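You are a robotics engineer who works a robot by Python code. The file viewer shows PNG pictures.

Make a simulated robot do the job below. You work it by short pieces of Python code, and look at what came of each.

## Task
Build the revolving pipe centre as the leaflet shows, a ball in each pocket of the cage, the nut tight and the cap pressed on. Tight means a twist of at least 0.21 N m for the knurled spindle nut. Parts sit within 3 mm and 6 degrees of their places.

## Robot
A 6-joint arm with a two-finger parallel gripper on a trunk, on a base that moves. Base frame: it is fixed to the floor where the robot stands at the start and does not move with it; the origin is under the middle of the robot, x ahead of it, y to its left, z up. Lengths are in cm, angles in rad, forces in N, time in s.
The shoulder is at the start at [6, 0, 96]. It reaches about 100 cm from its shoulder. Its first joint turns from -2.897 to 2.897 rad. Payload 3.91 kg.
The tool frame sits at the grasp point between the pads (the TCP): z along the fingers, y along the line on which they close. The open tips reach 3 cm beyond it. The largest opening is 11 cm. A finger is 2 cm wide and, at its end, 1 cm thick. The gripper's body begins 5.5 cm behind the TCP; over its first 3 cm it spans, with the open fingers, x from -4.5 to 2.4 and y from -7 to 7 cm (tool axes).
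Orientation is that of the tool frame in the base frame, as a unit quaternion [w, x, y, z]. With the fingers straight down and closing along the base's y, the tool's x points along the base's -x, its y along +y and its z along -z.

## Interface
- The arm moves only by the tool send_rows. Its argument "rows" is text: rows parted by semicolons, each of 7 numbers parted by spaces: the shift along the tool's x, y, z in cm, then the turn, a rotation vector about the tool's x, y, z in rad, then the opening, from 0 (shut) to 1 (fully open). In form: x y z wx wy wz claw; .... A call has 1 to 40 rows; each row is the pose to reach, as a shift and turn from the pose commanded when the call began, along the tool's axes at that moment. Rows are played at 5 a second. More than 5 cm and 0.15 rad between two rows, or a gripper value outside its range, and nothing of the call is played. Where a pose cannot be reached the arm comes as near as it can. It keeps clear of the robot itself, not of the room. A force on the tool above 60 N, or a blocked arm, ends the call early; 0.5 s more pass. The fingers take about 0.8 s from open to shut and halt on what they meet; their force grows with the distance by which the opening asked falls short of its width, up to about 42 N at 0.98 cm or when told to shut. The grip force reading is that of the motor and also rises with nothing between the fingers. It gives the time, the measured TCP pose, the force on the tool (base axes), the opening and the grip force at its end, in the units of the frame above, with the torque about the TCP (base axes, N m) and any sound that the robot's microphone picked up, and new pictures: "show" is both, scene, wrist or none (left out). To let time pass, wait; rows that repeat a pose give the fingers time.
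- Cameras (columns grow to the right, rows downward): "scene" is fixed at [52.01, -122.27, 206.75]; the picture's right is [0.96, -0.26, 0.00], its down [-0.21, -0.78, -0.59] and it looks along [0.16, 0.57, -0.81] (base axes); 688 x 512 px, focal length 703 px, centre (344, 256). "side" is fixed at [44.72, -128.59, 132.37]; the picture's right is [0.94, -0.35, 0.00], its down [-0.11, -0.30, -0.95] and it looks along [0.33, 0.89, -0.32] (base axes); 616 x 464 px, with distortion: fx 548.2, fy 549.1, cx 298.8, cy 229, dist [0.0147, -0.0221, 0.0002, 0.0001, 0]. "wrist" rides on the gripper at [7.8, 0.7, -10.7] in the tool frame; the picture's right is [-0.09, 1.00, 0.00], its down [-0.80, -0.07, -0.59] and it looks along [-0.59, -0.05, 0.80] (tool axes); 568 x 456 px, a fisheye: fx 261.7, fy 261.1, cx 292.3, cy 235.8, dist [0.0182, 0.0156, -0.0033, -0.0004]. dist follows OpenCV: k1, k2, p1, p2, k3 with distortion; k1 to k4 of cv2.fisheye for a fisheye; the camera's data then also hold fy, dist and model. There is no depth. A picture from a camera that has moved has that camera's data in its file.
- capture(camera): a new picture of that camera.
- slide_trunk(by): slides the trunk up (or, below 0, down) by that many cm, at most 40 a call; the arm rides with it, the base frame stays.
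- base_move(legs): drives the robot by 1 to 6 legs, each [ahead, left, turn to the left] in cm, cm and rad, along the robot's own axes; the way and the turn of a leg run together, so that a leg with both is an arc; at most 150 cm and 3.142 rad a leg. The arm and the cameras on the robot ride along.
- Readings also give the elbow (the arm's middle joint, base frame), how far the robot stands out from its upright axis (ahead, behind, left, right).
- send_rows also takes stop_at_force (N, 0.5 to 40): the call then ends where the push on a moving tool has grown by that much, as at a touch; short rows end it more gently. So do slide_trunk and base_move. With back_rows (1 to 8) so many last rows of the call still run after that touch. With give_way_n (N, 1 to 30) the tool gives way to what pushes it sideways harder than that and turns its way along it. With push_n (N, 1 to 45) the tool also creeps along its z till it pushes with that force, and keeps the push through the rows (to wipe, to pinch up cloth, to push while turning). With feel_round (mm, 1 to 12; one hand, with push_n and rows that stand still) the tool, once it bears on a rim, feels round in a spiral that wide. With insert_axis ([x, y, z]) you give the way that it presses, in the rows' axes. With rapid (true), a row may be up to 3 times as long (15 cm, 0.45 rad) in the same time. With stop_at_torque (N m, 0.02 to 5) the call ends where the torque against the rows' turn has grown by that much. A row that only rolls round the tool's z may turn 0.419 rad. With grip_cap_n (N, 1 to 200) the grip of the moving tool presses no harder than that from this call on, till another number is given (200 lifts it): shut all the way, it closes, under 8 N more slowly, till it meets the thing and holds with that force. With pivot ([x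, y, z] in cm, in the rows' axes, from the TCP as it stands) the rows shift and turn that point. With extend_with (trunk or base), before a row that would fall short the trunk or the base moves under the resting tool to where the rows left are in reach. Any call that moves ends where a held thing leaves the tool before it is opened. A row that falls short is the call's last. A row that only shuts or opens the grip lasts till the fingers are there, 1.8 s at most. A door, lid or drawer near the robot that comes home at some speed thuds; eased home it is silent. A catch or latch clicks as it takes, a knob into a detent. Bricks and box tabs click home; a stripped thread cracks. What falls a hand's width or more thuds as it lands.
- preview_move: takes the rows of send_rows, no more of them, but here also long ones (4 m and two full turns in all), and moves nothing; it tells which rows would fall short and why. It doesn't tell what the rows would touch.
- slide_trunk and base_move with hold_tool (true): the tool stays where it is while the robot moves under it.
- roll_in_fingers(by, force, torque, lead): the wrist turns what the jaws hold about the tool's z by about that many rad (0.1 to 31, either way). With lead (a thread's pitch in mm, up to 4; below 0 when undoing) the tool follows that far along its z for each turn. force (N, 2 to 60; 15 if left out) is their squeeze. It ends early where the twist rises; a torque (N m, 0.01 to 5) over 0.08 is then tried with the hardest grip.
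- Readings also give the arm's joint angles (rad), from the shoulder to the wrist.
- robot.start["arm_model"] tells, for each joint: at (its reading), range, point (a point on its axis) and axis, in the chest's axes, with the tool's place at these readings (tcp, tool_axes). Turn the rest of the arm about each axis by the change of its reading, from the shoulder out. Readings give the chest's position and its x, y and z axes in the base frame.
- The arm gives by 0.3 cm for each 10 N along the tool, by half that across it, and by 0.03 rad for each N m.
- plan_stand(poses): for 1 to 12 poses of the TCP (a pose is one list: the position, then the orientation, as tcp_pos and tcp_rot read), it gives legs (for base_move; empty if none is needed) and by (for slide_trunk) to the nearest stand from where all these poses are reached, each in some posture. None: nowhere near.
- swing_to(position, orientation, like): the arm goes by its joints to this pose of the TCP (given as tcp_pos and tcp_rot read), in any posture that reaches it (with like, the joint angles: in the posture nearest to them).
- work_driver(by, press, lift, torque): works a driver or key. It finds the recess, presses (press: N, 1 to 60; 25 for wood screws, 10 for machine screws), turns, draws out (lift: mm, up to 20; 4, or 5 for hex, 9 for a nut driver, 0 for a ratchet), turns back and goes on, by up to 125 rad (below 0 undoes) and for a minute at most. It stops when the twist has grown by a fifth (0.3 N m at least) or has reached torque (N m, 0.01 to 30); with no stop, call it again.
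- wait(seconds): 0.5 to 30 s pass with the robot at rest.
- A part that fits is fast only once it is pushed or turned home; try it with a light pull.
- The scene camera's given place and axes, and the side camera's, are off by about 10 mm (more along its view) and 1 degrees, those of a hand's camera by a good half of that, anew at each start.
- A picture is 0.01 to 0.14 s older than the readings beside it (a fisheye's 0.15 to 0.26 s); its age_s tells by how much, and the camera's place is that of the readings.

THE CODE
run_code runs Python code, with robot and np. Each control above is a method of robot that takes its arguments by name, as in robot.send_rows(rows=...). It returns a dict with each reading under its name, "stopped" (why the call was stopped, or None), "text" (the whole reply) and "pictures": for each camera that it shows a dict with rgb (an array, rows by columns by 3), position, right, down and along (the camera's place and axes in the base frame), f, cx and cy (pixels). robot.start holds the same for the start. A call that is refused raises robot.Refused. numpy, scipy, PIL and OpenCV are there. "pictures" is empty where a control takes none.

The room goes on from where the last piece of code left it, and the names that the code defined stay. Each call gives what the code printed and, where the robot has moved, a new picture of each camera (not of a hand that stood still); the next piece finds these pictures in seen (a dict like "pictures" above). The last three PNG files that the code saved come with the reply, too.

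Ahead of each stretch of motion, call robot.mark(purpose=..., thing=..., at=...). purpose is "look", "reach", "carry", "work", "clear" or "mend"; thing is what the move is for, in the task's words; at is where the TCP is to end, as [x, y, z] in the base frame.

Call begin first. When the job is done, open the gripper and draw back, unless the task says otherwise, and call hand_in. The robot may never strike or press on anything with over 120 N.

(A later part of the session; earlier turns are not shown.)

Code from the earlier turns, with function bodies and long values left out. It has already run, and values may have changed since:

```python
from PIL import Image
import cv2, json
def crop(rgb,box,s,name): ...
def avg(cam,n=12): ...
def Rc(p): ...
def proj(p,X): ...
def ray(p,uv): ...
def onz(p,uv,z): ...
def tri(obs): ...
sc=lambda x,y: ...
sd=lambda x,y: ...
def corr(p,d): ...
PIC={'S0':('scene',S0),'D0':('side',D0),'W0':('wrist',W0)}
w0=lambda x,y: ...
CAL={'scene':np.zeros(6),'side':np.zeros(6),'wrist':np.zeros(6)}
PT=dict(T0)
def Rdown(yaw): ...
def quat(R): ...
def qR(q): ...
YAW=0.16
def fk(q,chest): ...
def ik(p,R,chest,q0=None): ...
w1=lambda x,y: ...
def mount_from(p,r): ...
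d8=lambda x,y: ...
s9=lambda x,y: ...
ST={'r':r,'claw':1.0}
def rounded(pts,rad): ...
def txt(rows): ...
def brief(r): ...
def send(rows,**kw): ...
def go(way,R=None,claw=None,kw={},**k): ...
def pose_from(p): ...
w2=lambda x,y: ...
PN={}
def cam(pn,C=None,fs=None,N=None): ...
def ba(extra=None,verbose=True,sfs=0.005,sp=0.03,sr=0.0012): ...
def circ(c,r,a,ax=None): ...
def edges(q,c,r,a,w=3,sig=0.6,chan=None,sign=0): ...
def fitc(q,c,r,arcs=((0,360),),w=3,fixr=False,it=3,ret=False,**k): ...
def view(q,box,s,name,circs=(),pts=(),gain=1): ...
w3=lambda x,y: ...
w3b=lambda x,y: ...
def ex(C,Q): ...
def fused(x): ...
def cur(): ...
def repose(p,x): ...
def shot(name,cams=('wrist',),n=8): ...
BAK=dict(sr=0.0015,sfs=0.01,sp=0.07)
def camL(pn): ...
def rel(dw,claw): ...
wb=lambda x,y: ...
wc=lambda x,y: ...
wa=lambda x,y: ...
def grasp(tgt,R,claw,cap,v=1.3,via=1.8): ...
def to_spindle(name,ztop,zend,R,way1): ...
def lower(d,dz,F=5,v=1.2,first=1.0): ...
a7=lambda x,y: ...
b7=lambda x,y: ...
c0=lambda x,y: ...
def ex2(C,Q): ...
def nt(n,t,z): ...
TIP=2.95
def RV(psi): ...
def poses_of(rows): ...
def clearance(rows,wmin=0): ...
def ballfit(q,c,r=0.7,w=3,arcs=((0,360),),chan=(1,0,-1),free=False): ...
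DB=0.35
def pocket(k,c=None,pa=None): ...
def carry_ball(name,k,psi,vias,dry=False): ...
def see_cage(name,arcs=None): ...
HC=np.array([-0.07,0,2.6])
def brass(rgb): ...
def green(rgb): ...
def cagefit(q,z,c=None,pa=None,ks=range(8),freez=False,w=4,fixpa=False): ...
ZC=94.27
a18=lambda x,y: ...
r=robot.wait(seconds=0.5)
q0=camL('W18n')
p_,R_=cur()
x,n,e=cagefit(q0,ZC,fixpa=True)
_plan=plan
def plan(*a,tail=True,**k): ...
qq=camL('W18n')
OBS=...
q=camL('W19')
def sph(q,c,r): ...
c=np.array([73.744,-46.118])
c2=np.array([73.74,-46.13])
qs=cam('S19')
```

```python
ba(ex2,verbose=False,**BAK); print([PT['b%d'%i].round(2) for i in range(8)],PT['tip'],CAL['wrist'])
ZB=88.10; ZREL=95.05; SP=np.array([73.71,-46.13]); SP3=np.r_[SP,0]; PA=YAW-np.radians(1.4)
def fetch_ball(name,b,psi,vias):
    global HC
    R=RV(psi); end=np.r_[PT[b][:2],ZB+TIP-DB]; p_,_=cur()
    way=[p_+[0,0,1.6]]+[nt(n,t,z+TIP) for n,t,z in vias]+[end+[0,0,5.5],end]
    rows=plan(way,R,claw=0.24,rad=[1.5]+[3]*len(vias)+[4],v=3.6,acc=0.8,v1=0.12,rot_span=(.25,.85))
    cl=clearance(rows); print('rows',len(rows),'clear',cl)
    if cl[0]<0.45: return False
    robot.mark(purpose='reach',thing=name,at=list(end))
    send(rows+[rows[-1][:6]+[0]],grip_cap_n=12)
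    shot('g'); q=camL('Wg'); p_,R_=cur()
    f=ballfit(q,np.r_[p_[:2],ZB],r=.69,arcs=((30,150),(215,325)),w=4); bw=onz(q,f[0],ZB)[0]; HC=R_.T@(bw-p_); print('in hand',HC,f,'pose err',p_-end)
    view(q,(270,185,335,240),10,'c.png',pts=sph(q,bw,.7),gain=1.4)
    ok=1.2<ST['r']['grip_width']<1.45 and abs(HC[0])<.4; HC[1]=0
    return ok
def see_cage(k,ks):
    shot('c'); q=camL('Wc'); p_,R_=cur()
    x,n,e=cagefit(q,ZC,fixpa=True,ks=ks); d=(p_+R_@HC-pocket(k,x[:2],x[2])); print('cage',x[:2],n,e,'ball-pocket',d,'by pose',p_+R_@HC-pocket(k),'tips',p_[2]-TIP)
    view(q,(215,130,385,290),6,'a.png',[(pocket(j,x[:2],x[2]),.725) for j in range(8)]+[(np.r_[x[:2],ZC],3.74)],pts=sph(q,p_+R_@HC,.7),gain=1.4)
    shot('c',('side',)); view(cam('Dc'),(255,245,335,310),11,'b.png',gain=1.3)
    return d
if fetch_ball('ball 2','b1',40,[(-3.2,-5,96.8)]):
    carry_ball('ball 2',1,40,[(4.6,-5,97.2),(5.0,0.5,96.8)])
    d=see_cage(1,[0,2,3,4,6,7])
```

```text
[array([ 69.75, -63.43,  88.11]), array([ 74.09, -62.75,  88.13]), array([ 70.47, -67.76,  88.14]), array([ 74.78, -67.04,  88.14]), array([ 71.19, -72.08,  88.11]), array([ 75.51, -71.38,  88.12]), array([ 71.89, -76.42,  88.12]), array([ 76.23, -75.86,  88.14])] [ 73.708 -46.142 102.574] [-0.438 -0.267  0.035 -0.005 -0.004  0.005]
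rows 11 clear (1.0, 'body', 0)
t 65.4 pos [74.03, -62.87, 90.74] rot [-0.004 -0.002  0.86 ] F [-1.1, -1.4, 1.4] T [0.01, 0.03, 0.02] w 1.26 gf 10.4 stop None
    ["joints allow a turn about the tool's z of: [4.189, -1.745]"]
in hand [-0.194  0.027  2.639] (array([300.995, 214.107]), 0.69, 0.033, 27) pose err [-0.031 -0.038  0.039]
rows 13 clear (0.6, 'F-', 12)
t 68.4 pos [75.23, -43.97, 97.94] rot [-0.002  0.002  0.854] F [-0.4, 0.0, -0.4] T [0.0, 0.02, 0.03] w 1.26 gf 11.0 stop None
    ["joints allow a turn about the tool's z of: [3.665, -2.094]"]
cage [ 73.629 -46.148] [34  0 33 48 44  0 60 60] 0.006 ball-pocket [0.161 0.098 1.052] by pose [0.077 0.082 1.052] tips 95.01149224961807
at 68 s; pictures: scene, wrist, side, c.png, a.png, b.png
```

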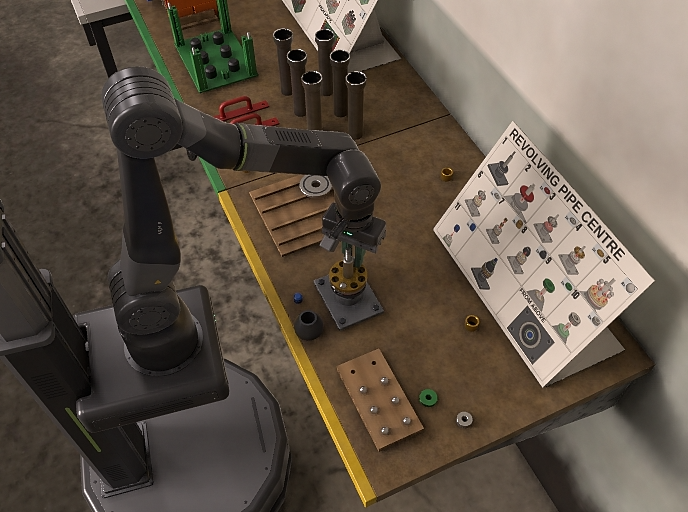

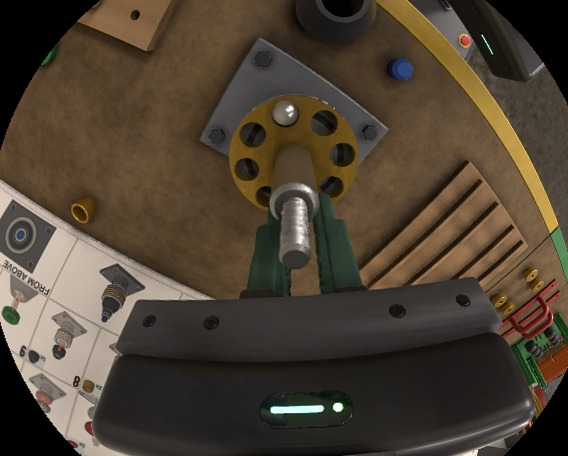

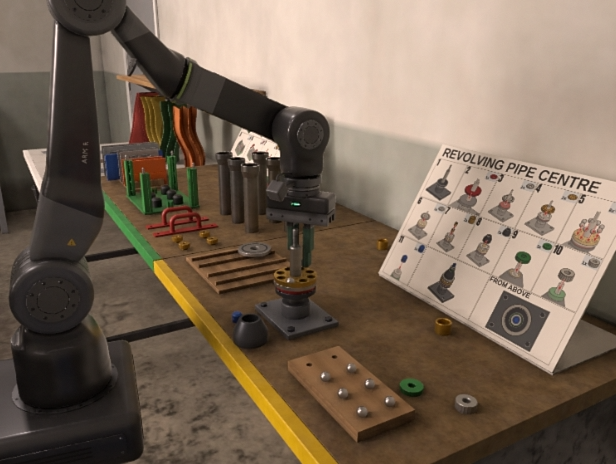

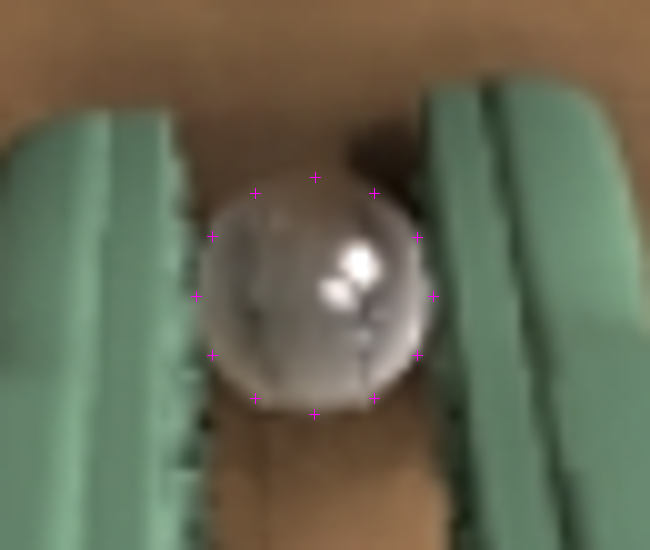

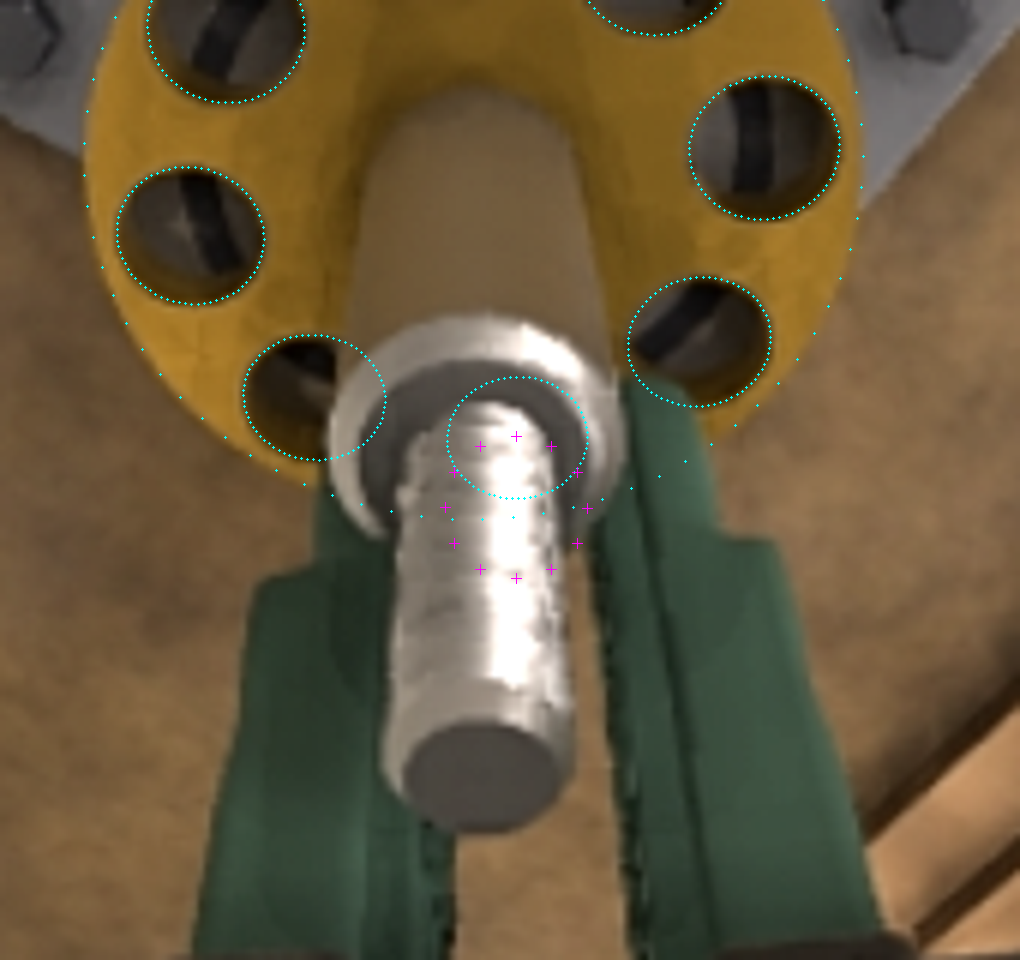

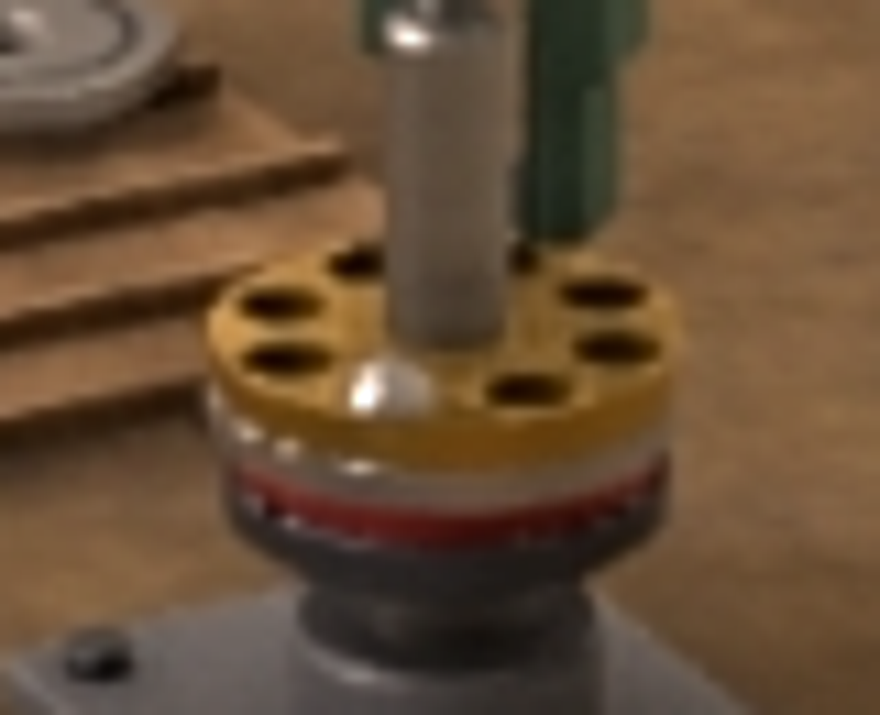

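```python
def drop(name,d,dz=0):
    rows=[]
    if np.hypot(*d[:2])>0.13: rows=[rel([-d[0],-d[1],dz],0)]
    rows.append((rows[-1][:6] if rows else [0]*6)+[0.24])
    send(rows)
    robot.mark(purpose='clear',thing=name,at=list(cur()[0]+[0,0,1.6]))
    shot('r'); shot('r',('side',)); shot('r',('scene',))
def grid(name,items):
    ims=[]
    for q,box,s in items:
        im=Image.fromarray(np.clip(q['rgb']*1.35,0,255).astype(np.uint8)).crop(box); ims.append(im.resize((int(im.width*s),int(im.height*s)),Image.BICUBIC))
    G=Image.new('RGB',(sum(i.width for i in ims),max(i.height for i in ims))); x=0
    for i in ims: G.paste(i,(x,0)); x+=i.width
    G.save(name)
def after(name): grid(name,[(PIC['Wr'][1],(215,85,385,290),2.6),(PIC['Dr'][1],(265,250,325,310),8),(PIC['Sr'][1],(322,252,374,304),9)])
drop('ball 2',d*0.85,-0.1); after('d.png')
def see_cage(k,ks):
    shot('c'); q=camL('Wc'); p_,R_=cur()
    x,n,e=cagefit(q,ZC,fixpa=True,ks=ks); d=(p_+R_@HC-pocket(k,x[:2],x[2])); print('cage',x[:2],n,e,'ball-pocket',d,'by pose',p_+R_@HC-pocket(k),'tips',p_[2]-TIP)
    view(q,(205,85,395,290),4.6,'a.png',[(pocket(j,x[:2],x[2]),.725) for j in range(8)]+[(np.r_[x[:2],ZC],3.74)],pts=sph(q,p_+R_@HC,.7),gain=1.4)
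    return d
if fetch_ball('ball 3','b3',0,[(5.3,0.5,96.8),(5.0,-5.5,97.2)]):
    carry_ball('ball 3',0,0,[(4.0,-5,97.0)])
    d=see_cage(0,[2,3,4,6,7])
```

```text
t 69.1 pos [75.29, -44.0, 97.88] rot [0.    0.002 0.854] F [0.5, 0.6, -0.5] T [0.0, -0.02, 0.02] w 2.66 gf 0.1 stop None
    ["joints allow a turn about the tool's z of: [3.665, -2.094]"]
rows 16 clear (0.94, 'F-', 0)
t 74.0 pos [74.7, -67.05, 90.67] rot [0.006 0.004 0.16 ] F [-0.5, -0.1, 1.3] T [-0.01, -0.01, 0.02] w 1.29 gf 10.9 stop None
    ["joints allow a turn about the tool's z of: [3.491, -2.269]"]
in hand [-0.077  0.019  2.607] (array([300.729, 212.738]), 0.69, 0.019, 29) pose err [-0.036  0.016  0.007]
rows 13 clear (0.75, 'F+', 10)
t 76.8 pos [76.38, -45.72, 97.89] rot [-0.002 -0.004  0.162] F [-0.5, -0.5, -0.2] T [0.0, -0.02, 0.03] w 1.29 gf 10.6 stop None
    ["joints allow a turn about the tool's z of: [3.142, -2.793]"]
cage [ 73.602 -46.092] [ 0  0 54 48 41  0 58 33] 0.006 ball-pocket [ 0.093 -0.077  1.028] by pose [-0.016 -0.033  1.028] tips 94.95444818718185
at 77 s; pictures: scene, wrist, side, d.png, c.png, a.png
```

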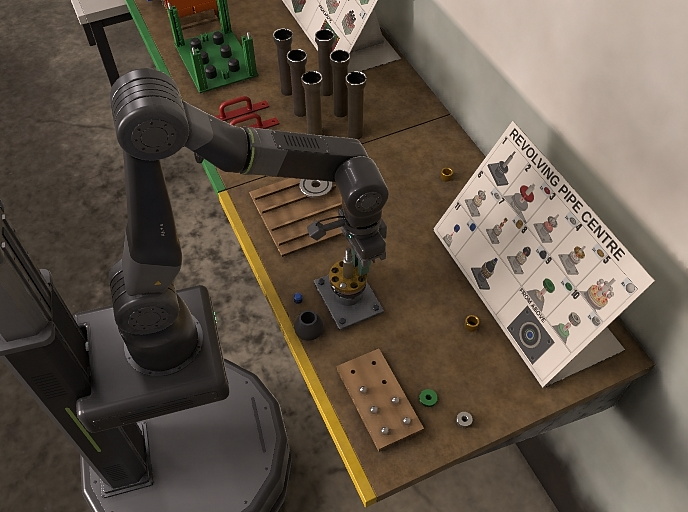

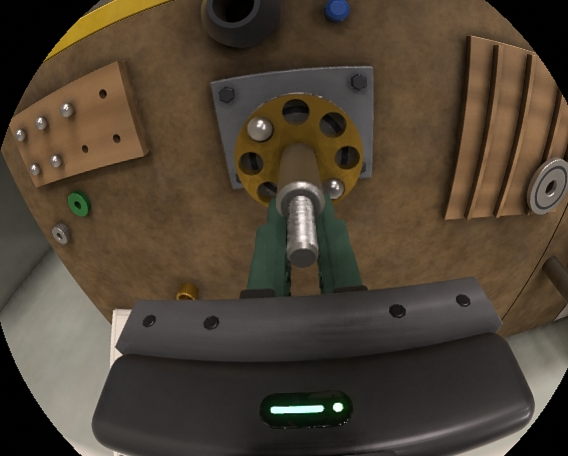

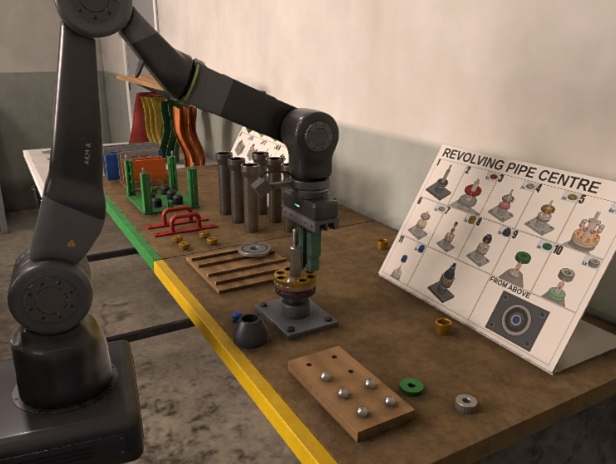

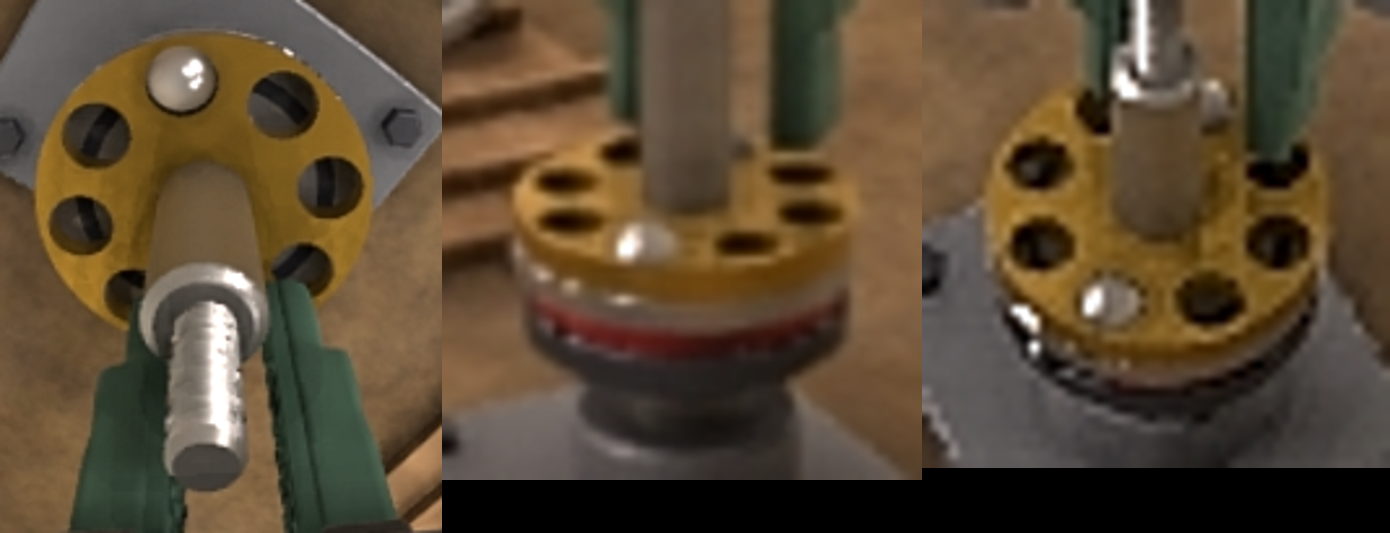

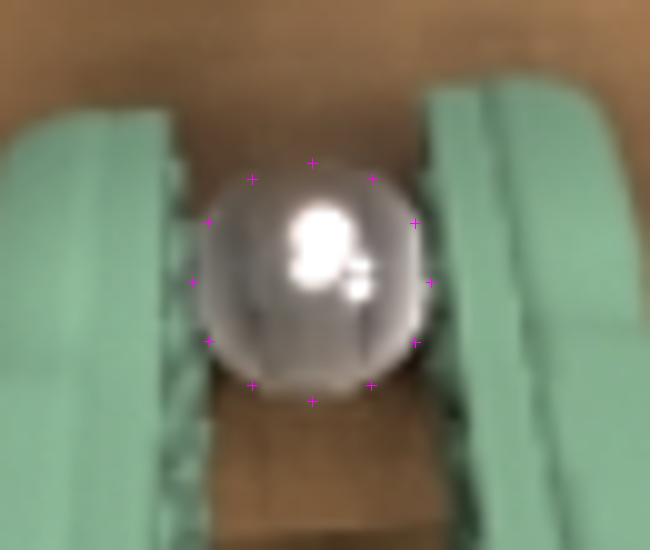

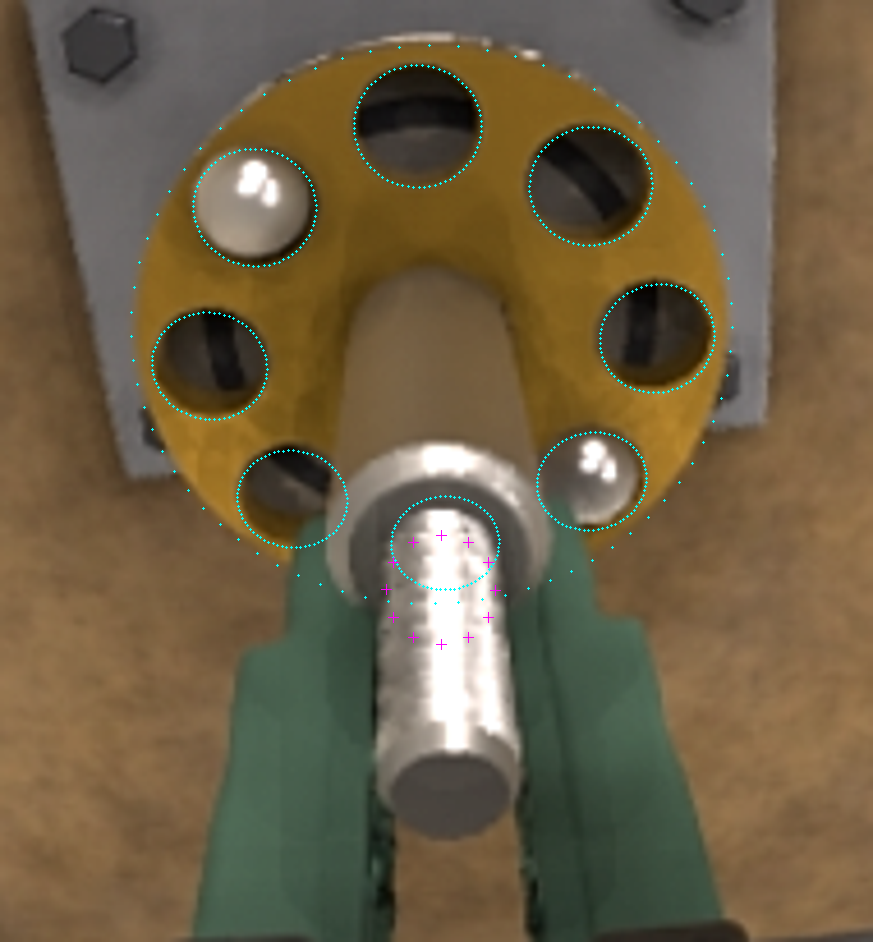

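```python
x,n,e=cagefit(camL('Wc'),ZC,ks=[2,3,4,6,7],freez=True); p_,R_=cur(); d=p_+R_@HC-pocket(0,x[:2],x[2]); print(x,np.degrees(x[2]-YAW),e,d)
drop('ball 3',d); after('d.png')
if fetch_ball('ball 4','b2',0,[(4.0,-5.5,97.0)]):
    carry_ball('ball 4',4,0,[(-4.0,-5,97.0)])
    d=see_cage(4,[2,3,6,7])
```

```text
[ 73.603 -46.091   0.138  94.127] -1.2751604946320652 0.006 [ 0.092 -0.078  1.028]
t 77.4 pos [76.32, -45.72, 97.95] rot [-0.002 -0.004  0.162] F [1.0, -0.2, -0.3] T [0.02, 0.01, -0.02] w 2.67 gf 0.0 stop None
    ['mean force: [-0.09, -0.13, -0.03]', "joints allow a turn about the tool's z of: [3.142, -2.793]"]
rows 14 clear (0.9, 'F+', 1)
t 81.8 pos [70.25, -67.71, 90.72] rot [0.004 0.    0.16 ] F [-0.5, 1.1, -0.1] T [-0.01, -0.01, -0.02] w 1.25 gf 10.9 stop None
    ["joints allow a turn about the tool's z of: [3.665, -2.269]"]
in hand [-0.158  0.042  2.615] (array([301.214, 213.79 ]), 0.69, 0.024, 28) pose err [-0.148  0.046  0.015]
rows 12 clear (0.9, 'F-', 11)
t 84.6 pos [70.86, -46.63, 98.1] rot [0.    0.002 0.158] F [0.3, -0.3, 0.9] T [0.01, 0.03, 0.03] w 1.25 gf 10.7 stop None
    ["joints allow a turn about the tool's z of: [3.142, -2.793]"]
cage [ 73.687 -46.044] [ 0  0 24 23  0  0 11  0] 0.013 ball-pocket [ 0.145 -0.134  1.126] by pose [ 0.124 -0.06   1.126] tips 95.0609371214598
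at 85 s; pictures: scene, wrist, side, d.png, c.png, a.png
```

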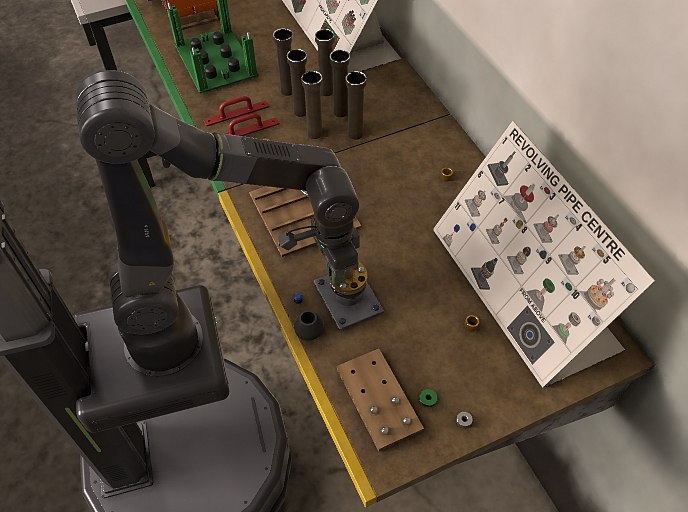

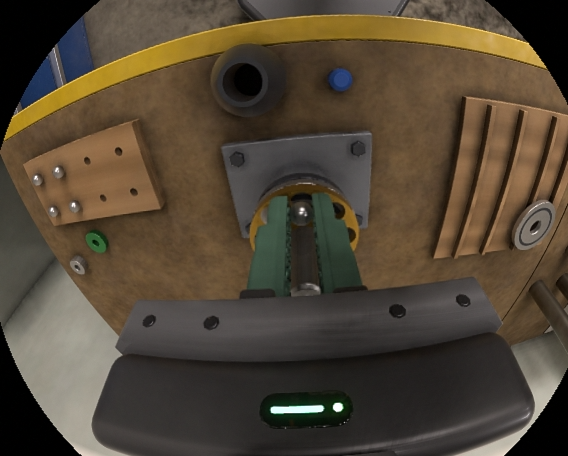

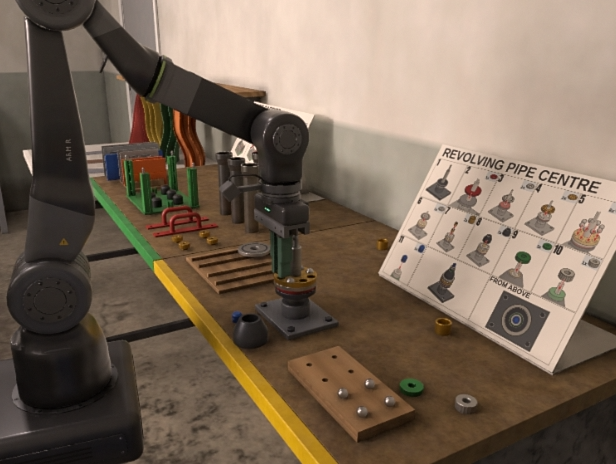

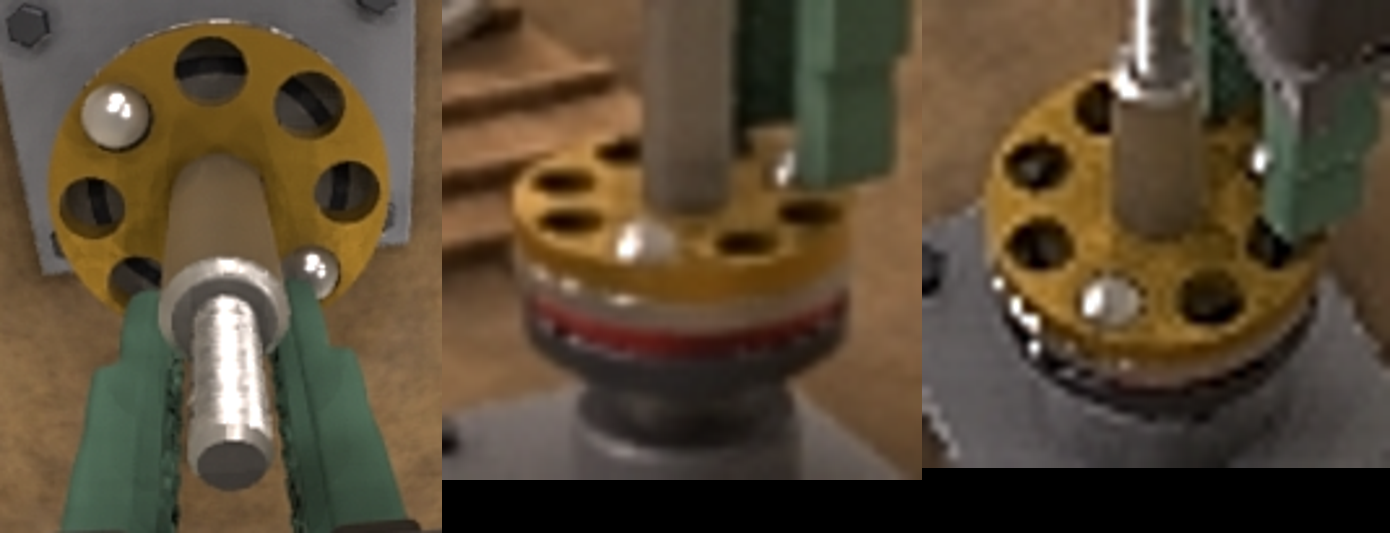

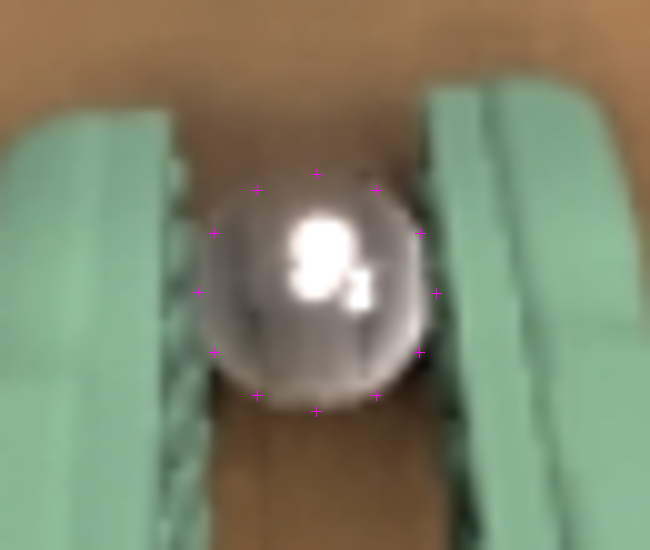

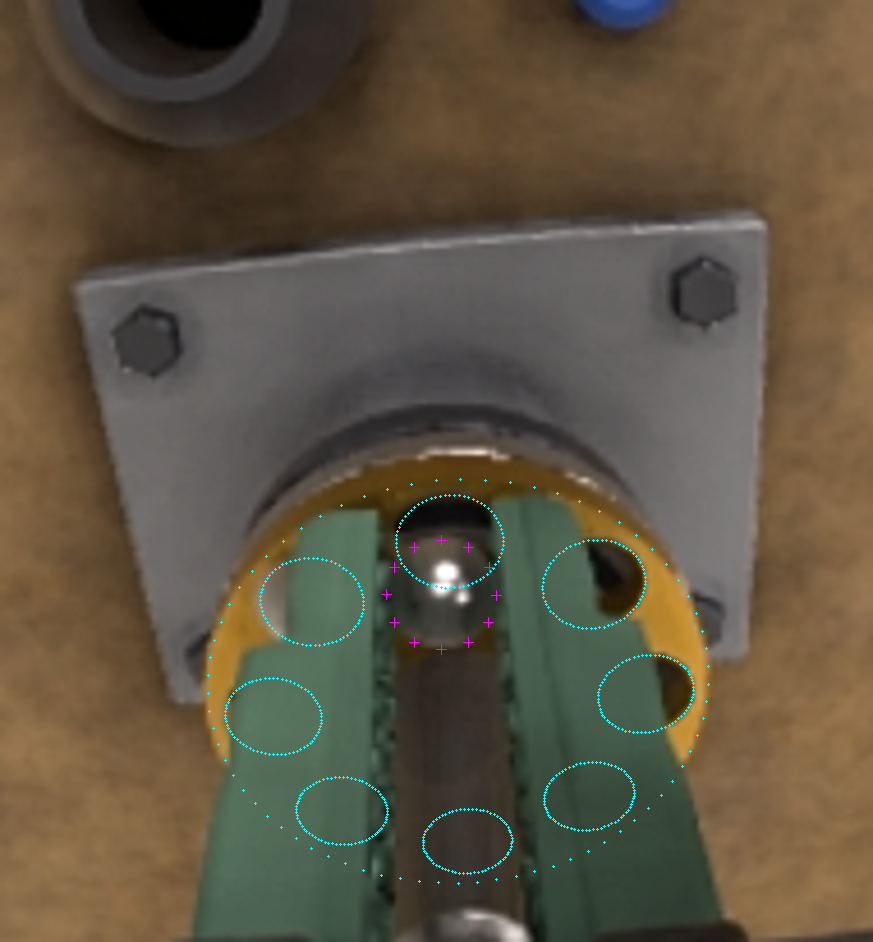

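```python
drop('ball 4',d*0.9,-0.05); after('d.png')
if fetch_ball('ball 5','b4',-45,[(-4.2,-5.5,97.0)]):
    carry_ball('ball 5',3,-45,[(-5.2,-5,97.2),(-4.8,0.8,96.8)])
    d=see_cage(3,[2,6,7])
```

```text
t 85.6 pos [70.75, -46.43, 97.89] rot [0.    0.004 0.158] F [0.1, -0.1, -0.3] T [-0.03, -0.05, -0.01] w 2.66 gf 0.1 stop None
    ["joints allow a turn about the tool's z of: [3.142, -2.793]"]
rows 17 clear (1.02, 'body', 0)
t 91.3 pos [71.31, -72.12, 90.66] rot [ 0.004 -0.002 -0.626] F [0.4, 0.1, 0.8] T [-0.03, 0.01, 0.0] w 1.27 gf 10.9 stop None
    ["joints allow a turn about the tool's z of: [2.967, -2.967]"]
in hand [-0.013  0.01   2.631] (array([300.472, 211.605]), 0.69, 0.013, 21) pose err [0.13  0.028 0.031]
rows 15 clear (0.75, 'F-', 14)
t 95.3 pos [71.33, -44.41, 97.88] rot [-0.002 -0.002 -0.628] F [0.0, 0.2, -0.6] T [-0.03, -0.01, -0.03] w 1.27 gf 11.1 stop None
    ["joints allow a turn about the tool's z of: [2.269, -3.665]"]
cage [ 73.696 -46.152] [ 0  0 19  0  0  0  0  0] 0.007 ball-pocket [-0.117  0.049  0.956] by pose [-0.131  0.027  0.956] tips 94.90633136855851
at 95 s; pictures: scene, wrist, side, d.png, c.png, a.png
```

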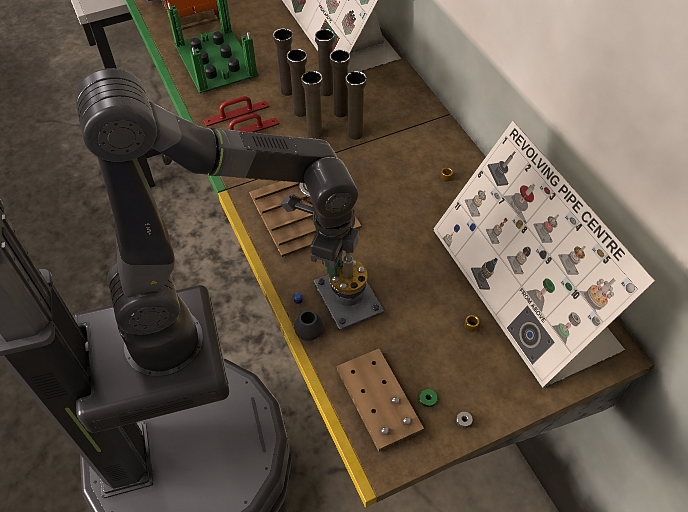

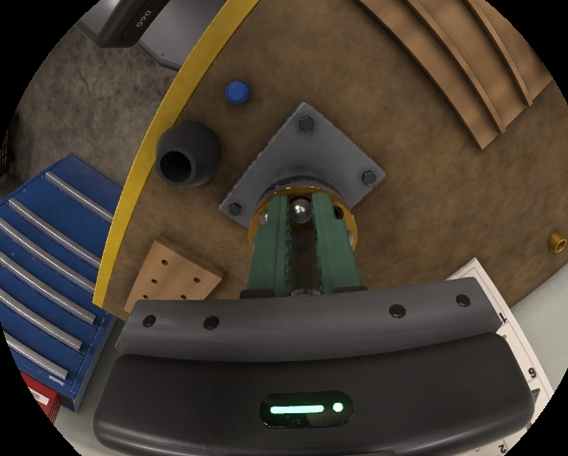

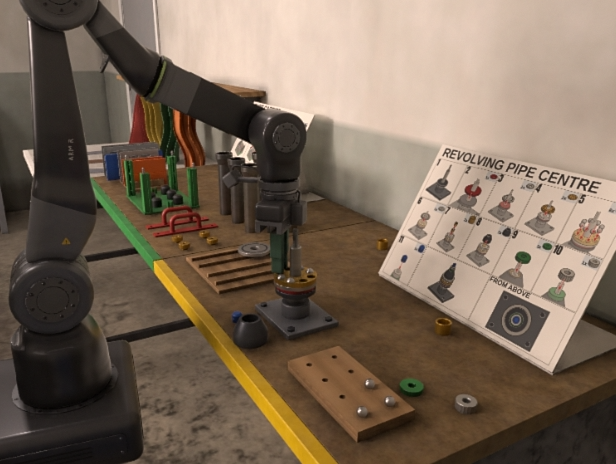

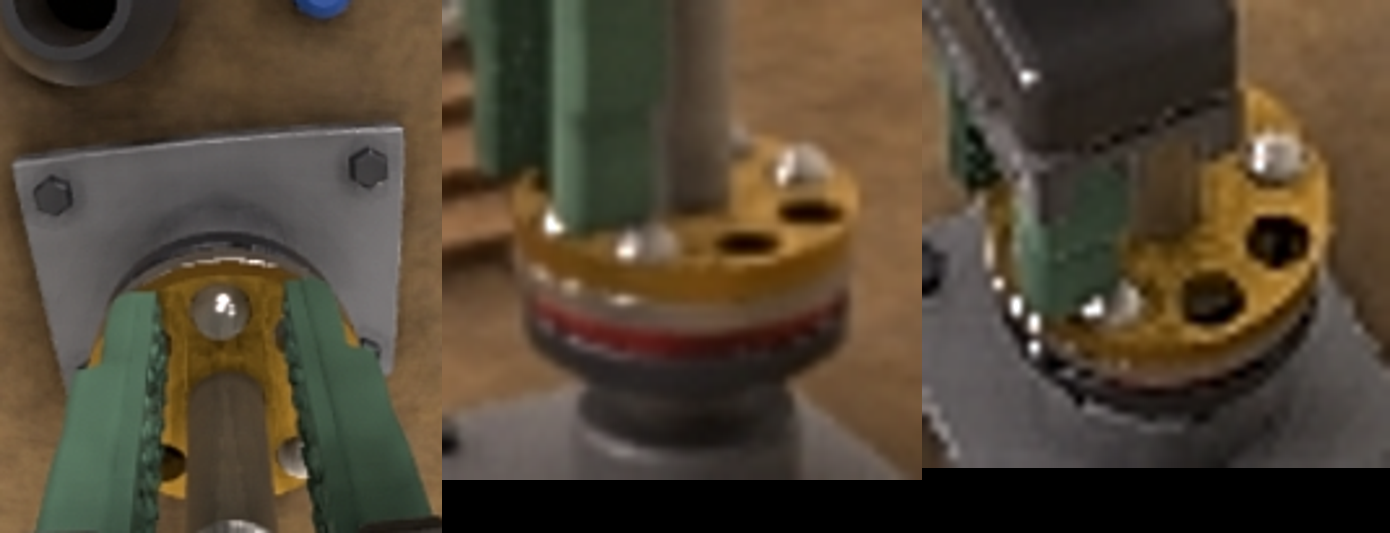

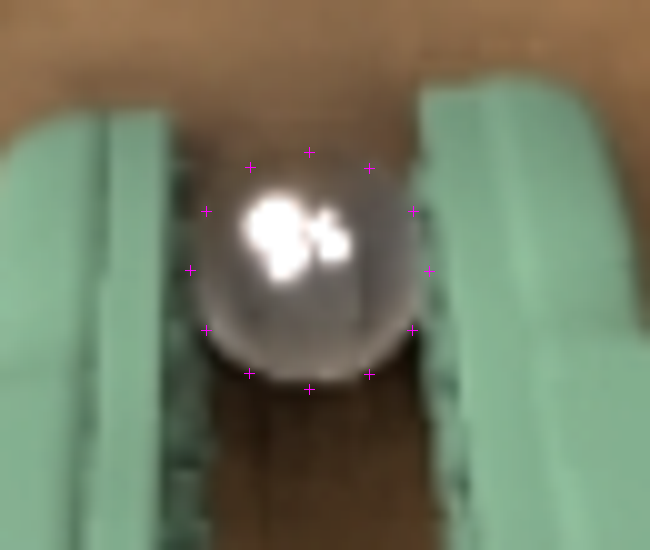

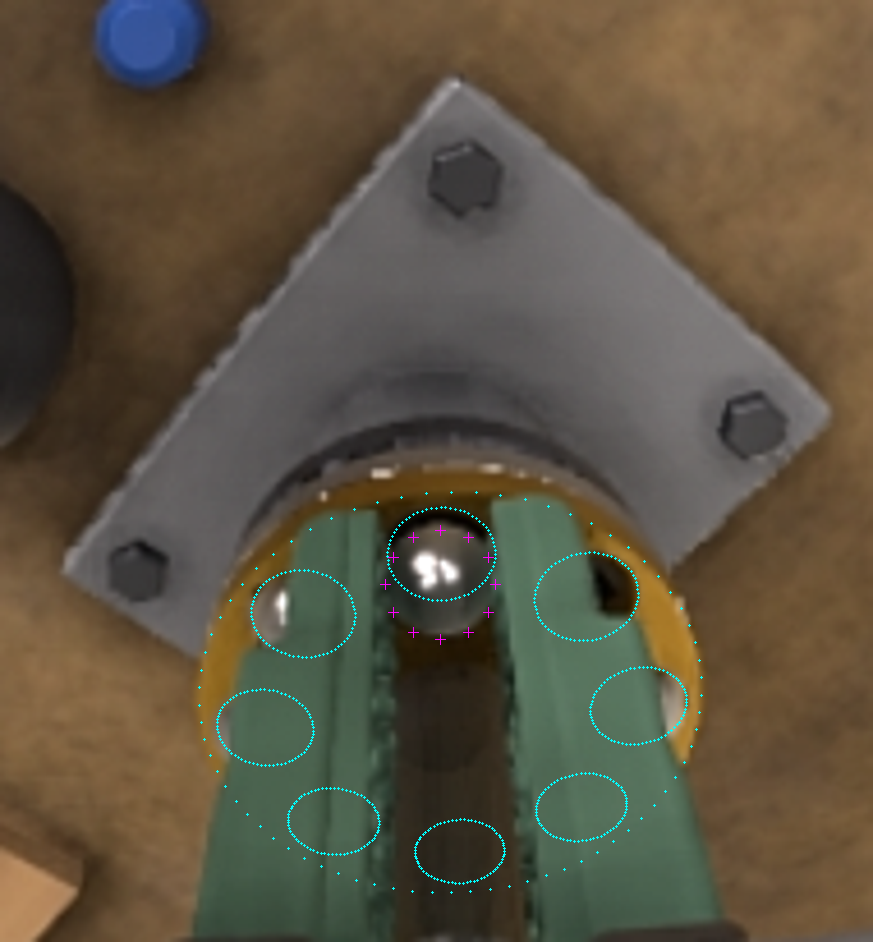

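```python
drop('ball 5',d*1.15,0.03); after('d.png')
if fetch_ball('ball 6','b5',-45,[(-5.2,0.8,96.8),(-5.4,-5.5,97.2)]):
    HC[0]+=0.03
    carry_ball('ball 6',7,-45,[(2.8,-6,97.0)])
    d=see_cage(7,[2,6])
```

```text
t 96.0 pos [71.4, -44.38, 97.93] rot [-0.002 -0.002 -0.628] F [-0.1, 0.8, 0.2] T [-0.02, 0.02, -0.02] w 2.66 gf 0.0 stop None
    ["joints allow a turn about the tool's z of: [2.269, -3.665]"]
rows 15 clear (0.98, 'body', 0)
t 102.0 pos [75.64, -71.48, 90.75] rot [ 0.     0.002 -0.619] F [-0.1, 0.0, 0.4] T [-0.01, -0.03, -0.01] w 1.28 gf 10.7 stop None
    ["joints allow a turn about the tool's z of: [2.793, -2.967]"]
in hand [ 0.11  -0.01   2.666] (array([299.945, 209.536]), 0.69, 0.012, 24) pose err [ 0.132 -0.064  0.066]
rows 13 clear (0.95, 'body', 12)
t 105.4 pos [76.08, -47.87, 98.01] rot [ 0.     0.002 -0.626] F [0.5, -0.8, -0.3] T [0.02, -0.03, -0.02] w 1.28 gf 11.1 stop None
    ["joints allow a turn about the tool's z of: [2.269, -3.491]"]
cage [ 73.551 -46.156] [ 0  0 48  0  0  0 27  0] 0.008 ball-pocket [0.138 0.009 1.028] by pose [-0.005  0.004  1.028] tips 95.01369399857757
at 105 s; pictures: scene, wrist, side, d.png, c.png, a.png
```

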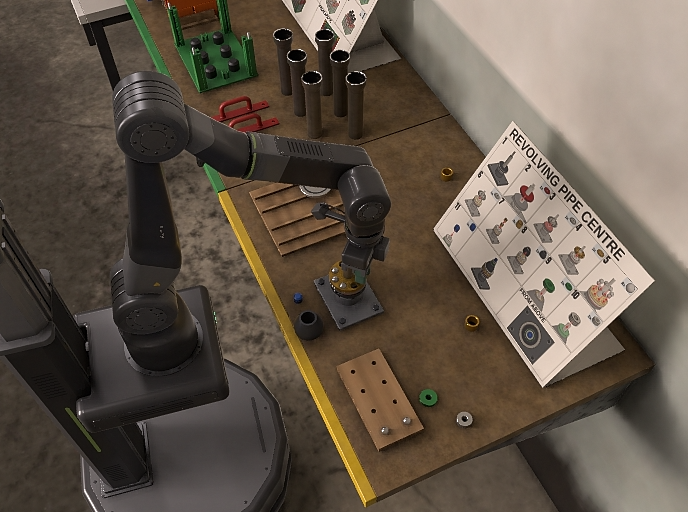

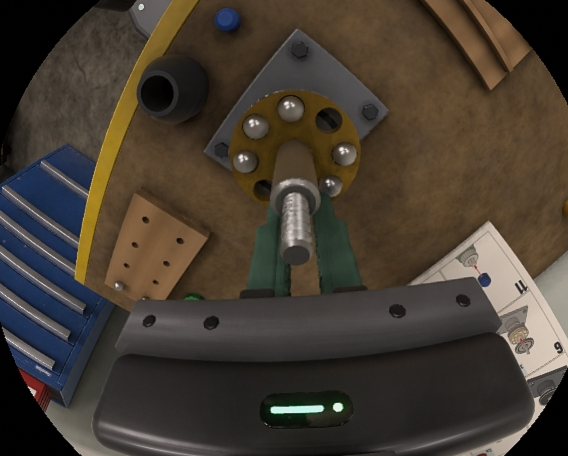

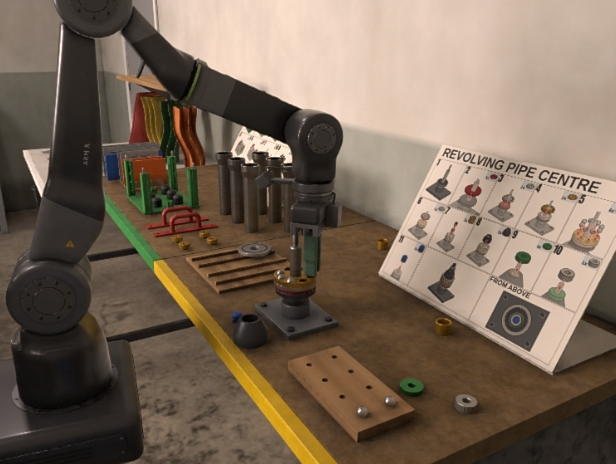

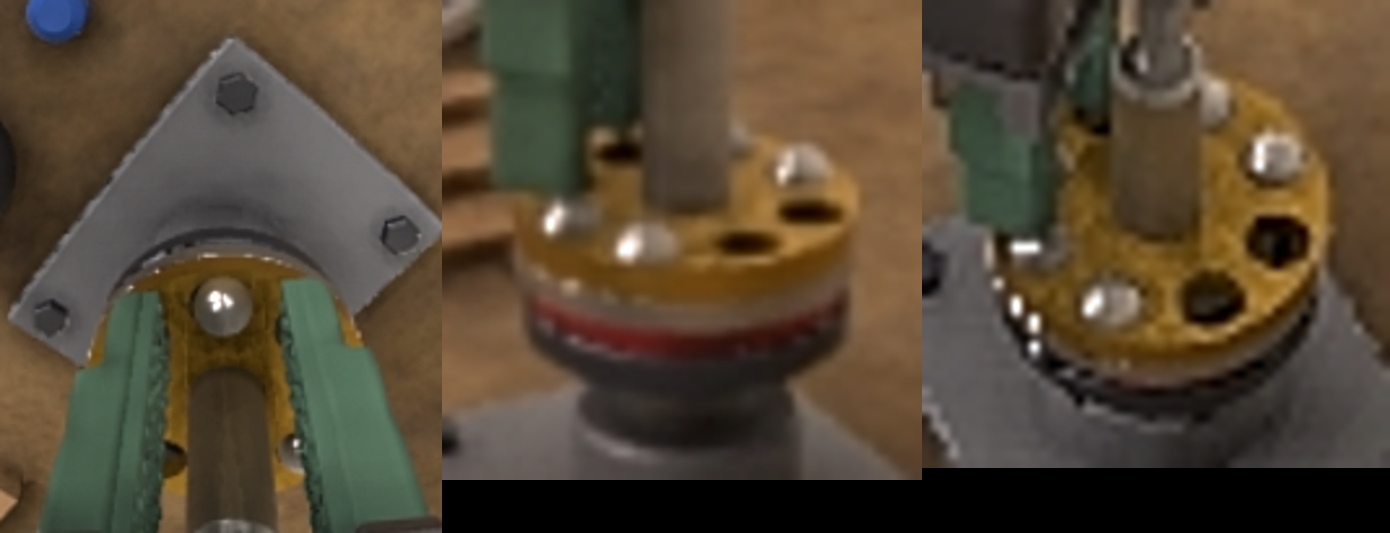

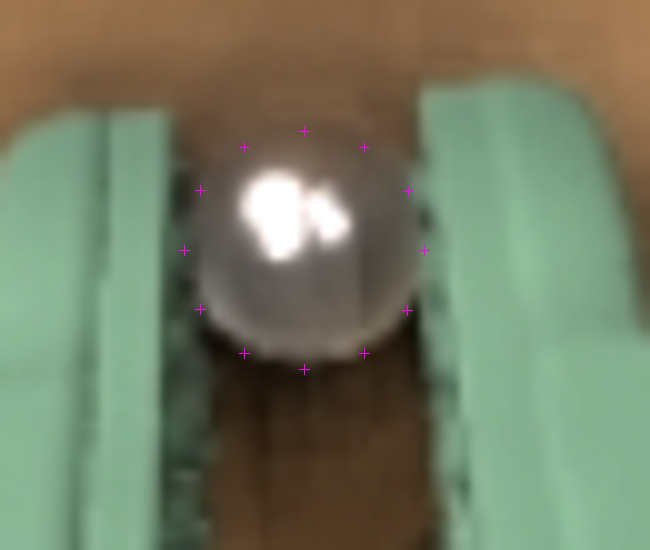

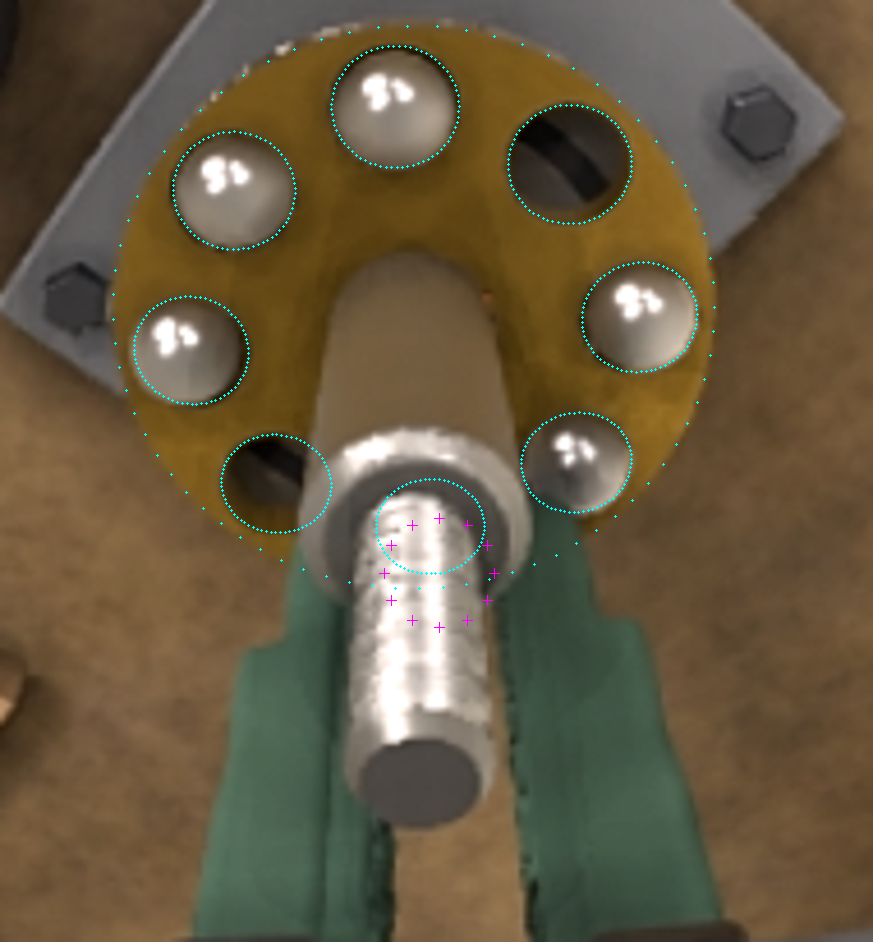

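```python
LF=PIC['Wc'][1]
drop('ball 6',d,0.0); after('d.png')
if fetch_ball('ball 7','b7',-85,[(2.8,-6,97.0)]):
    HC[0]+=0.03
    carry_ball('ball 7',6,-85,[(-0.3,-6.5,97.0)])
    d=see_cage(6,[2])
# straighten the leaflet from the wrist views
Sc=cam('S0'); Dc=cam('D0')
TL=tri([(Sc,[425+351/4-.5,110+43/4-.5]),(Dc,[370+290/4-.5,135+38/4-.5])])[0]; BL=tri([(Sc,[425+32/4-.5,110+480/4-.5]),(Dc,[370+35/4-.5,135+552/4-.5])])[0]; BR=tri([(Sc,[425+472/4-.5,110+1110/4-.5]),(Dc,[370+733/4-.5,135+955/4-.5])])[0]
def leaf(q,name,u=(0,1),v=(0,1),W=1400,H=1000):
    U,V=np.meshgrid(np.linspace(*u,W),np.linspace(*v,H)); X=TL+U[...,None]*(BR-BL)+V[...,None]*(BL-TL); m=proj(q,X.reshape(-1,3)).reshape(H,W,2).astype(np.float32)
    Image.fromarray(cv2.remap(q['rgb'],m[...,0],m[...,1],cv2.INTER_CUBIC)).save(name)
PIC['Wlf']=('wrist',LF); leaf(cam('Wlf'),'c.png',u=(0,.45),v=(.08,1),W=700,H=1000)
```

```text
t 106.1 pos [76.02, -47.81, 98.08] rot [ 0.     0.002 -0.626] F [0.1, -0.3, 0.0] T [-0.01, 0.0, -0.01] w 2.68 gf 0.1 stop None
    ["joints allow a turn about the tool's z of: [2.269, -3.491]"]
rows 17 clear (1.18, 'body', 0)
t 112.1 pos [76.12, -75.91, 90.68] rot [-0.002  0.    -1.327] F [0.4, -0.6, 0.2] T [-0.02, -0.02, -0.02] w 1.25 gf 11.2 stop None
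    ["joints allow a turn about the tool's z of: [2.269, -3.665]"]
in hand [ 0.042 -0.014  2.593] (array([300.014, 211.176]), 0.69, 0.01, 23) pose err [-0.153 -0.04  -0.007]
rows 14 clear (0.81, 'F+', 13)
t 115.8 pos [74.07, -49.01, 97.85] rot [ 0.002  0.004 -1.323] F [0.1, -0.1, 0.8] T [0.0, 0.0, 0.02] w 1.25 gf 10.8 stop None
    ["joints allow a turn about the tool's z of: [1.745, -4.189]"]
cage [ 73.667 -46.22 ] [ 0  0 38  0  0  0  0  0] 0.006 ball-pocket [0.042 0.049 1.079] by pose [-0.001 -0.04   1.079] tips 94.99088615569394
at 116 s; pictures: scene, wrist, side, d.png, a.png, c.png
```

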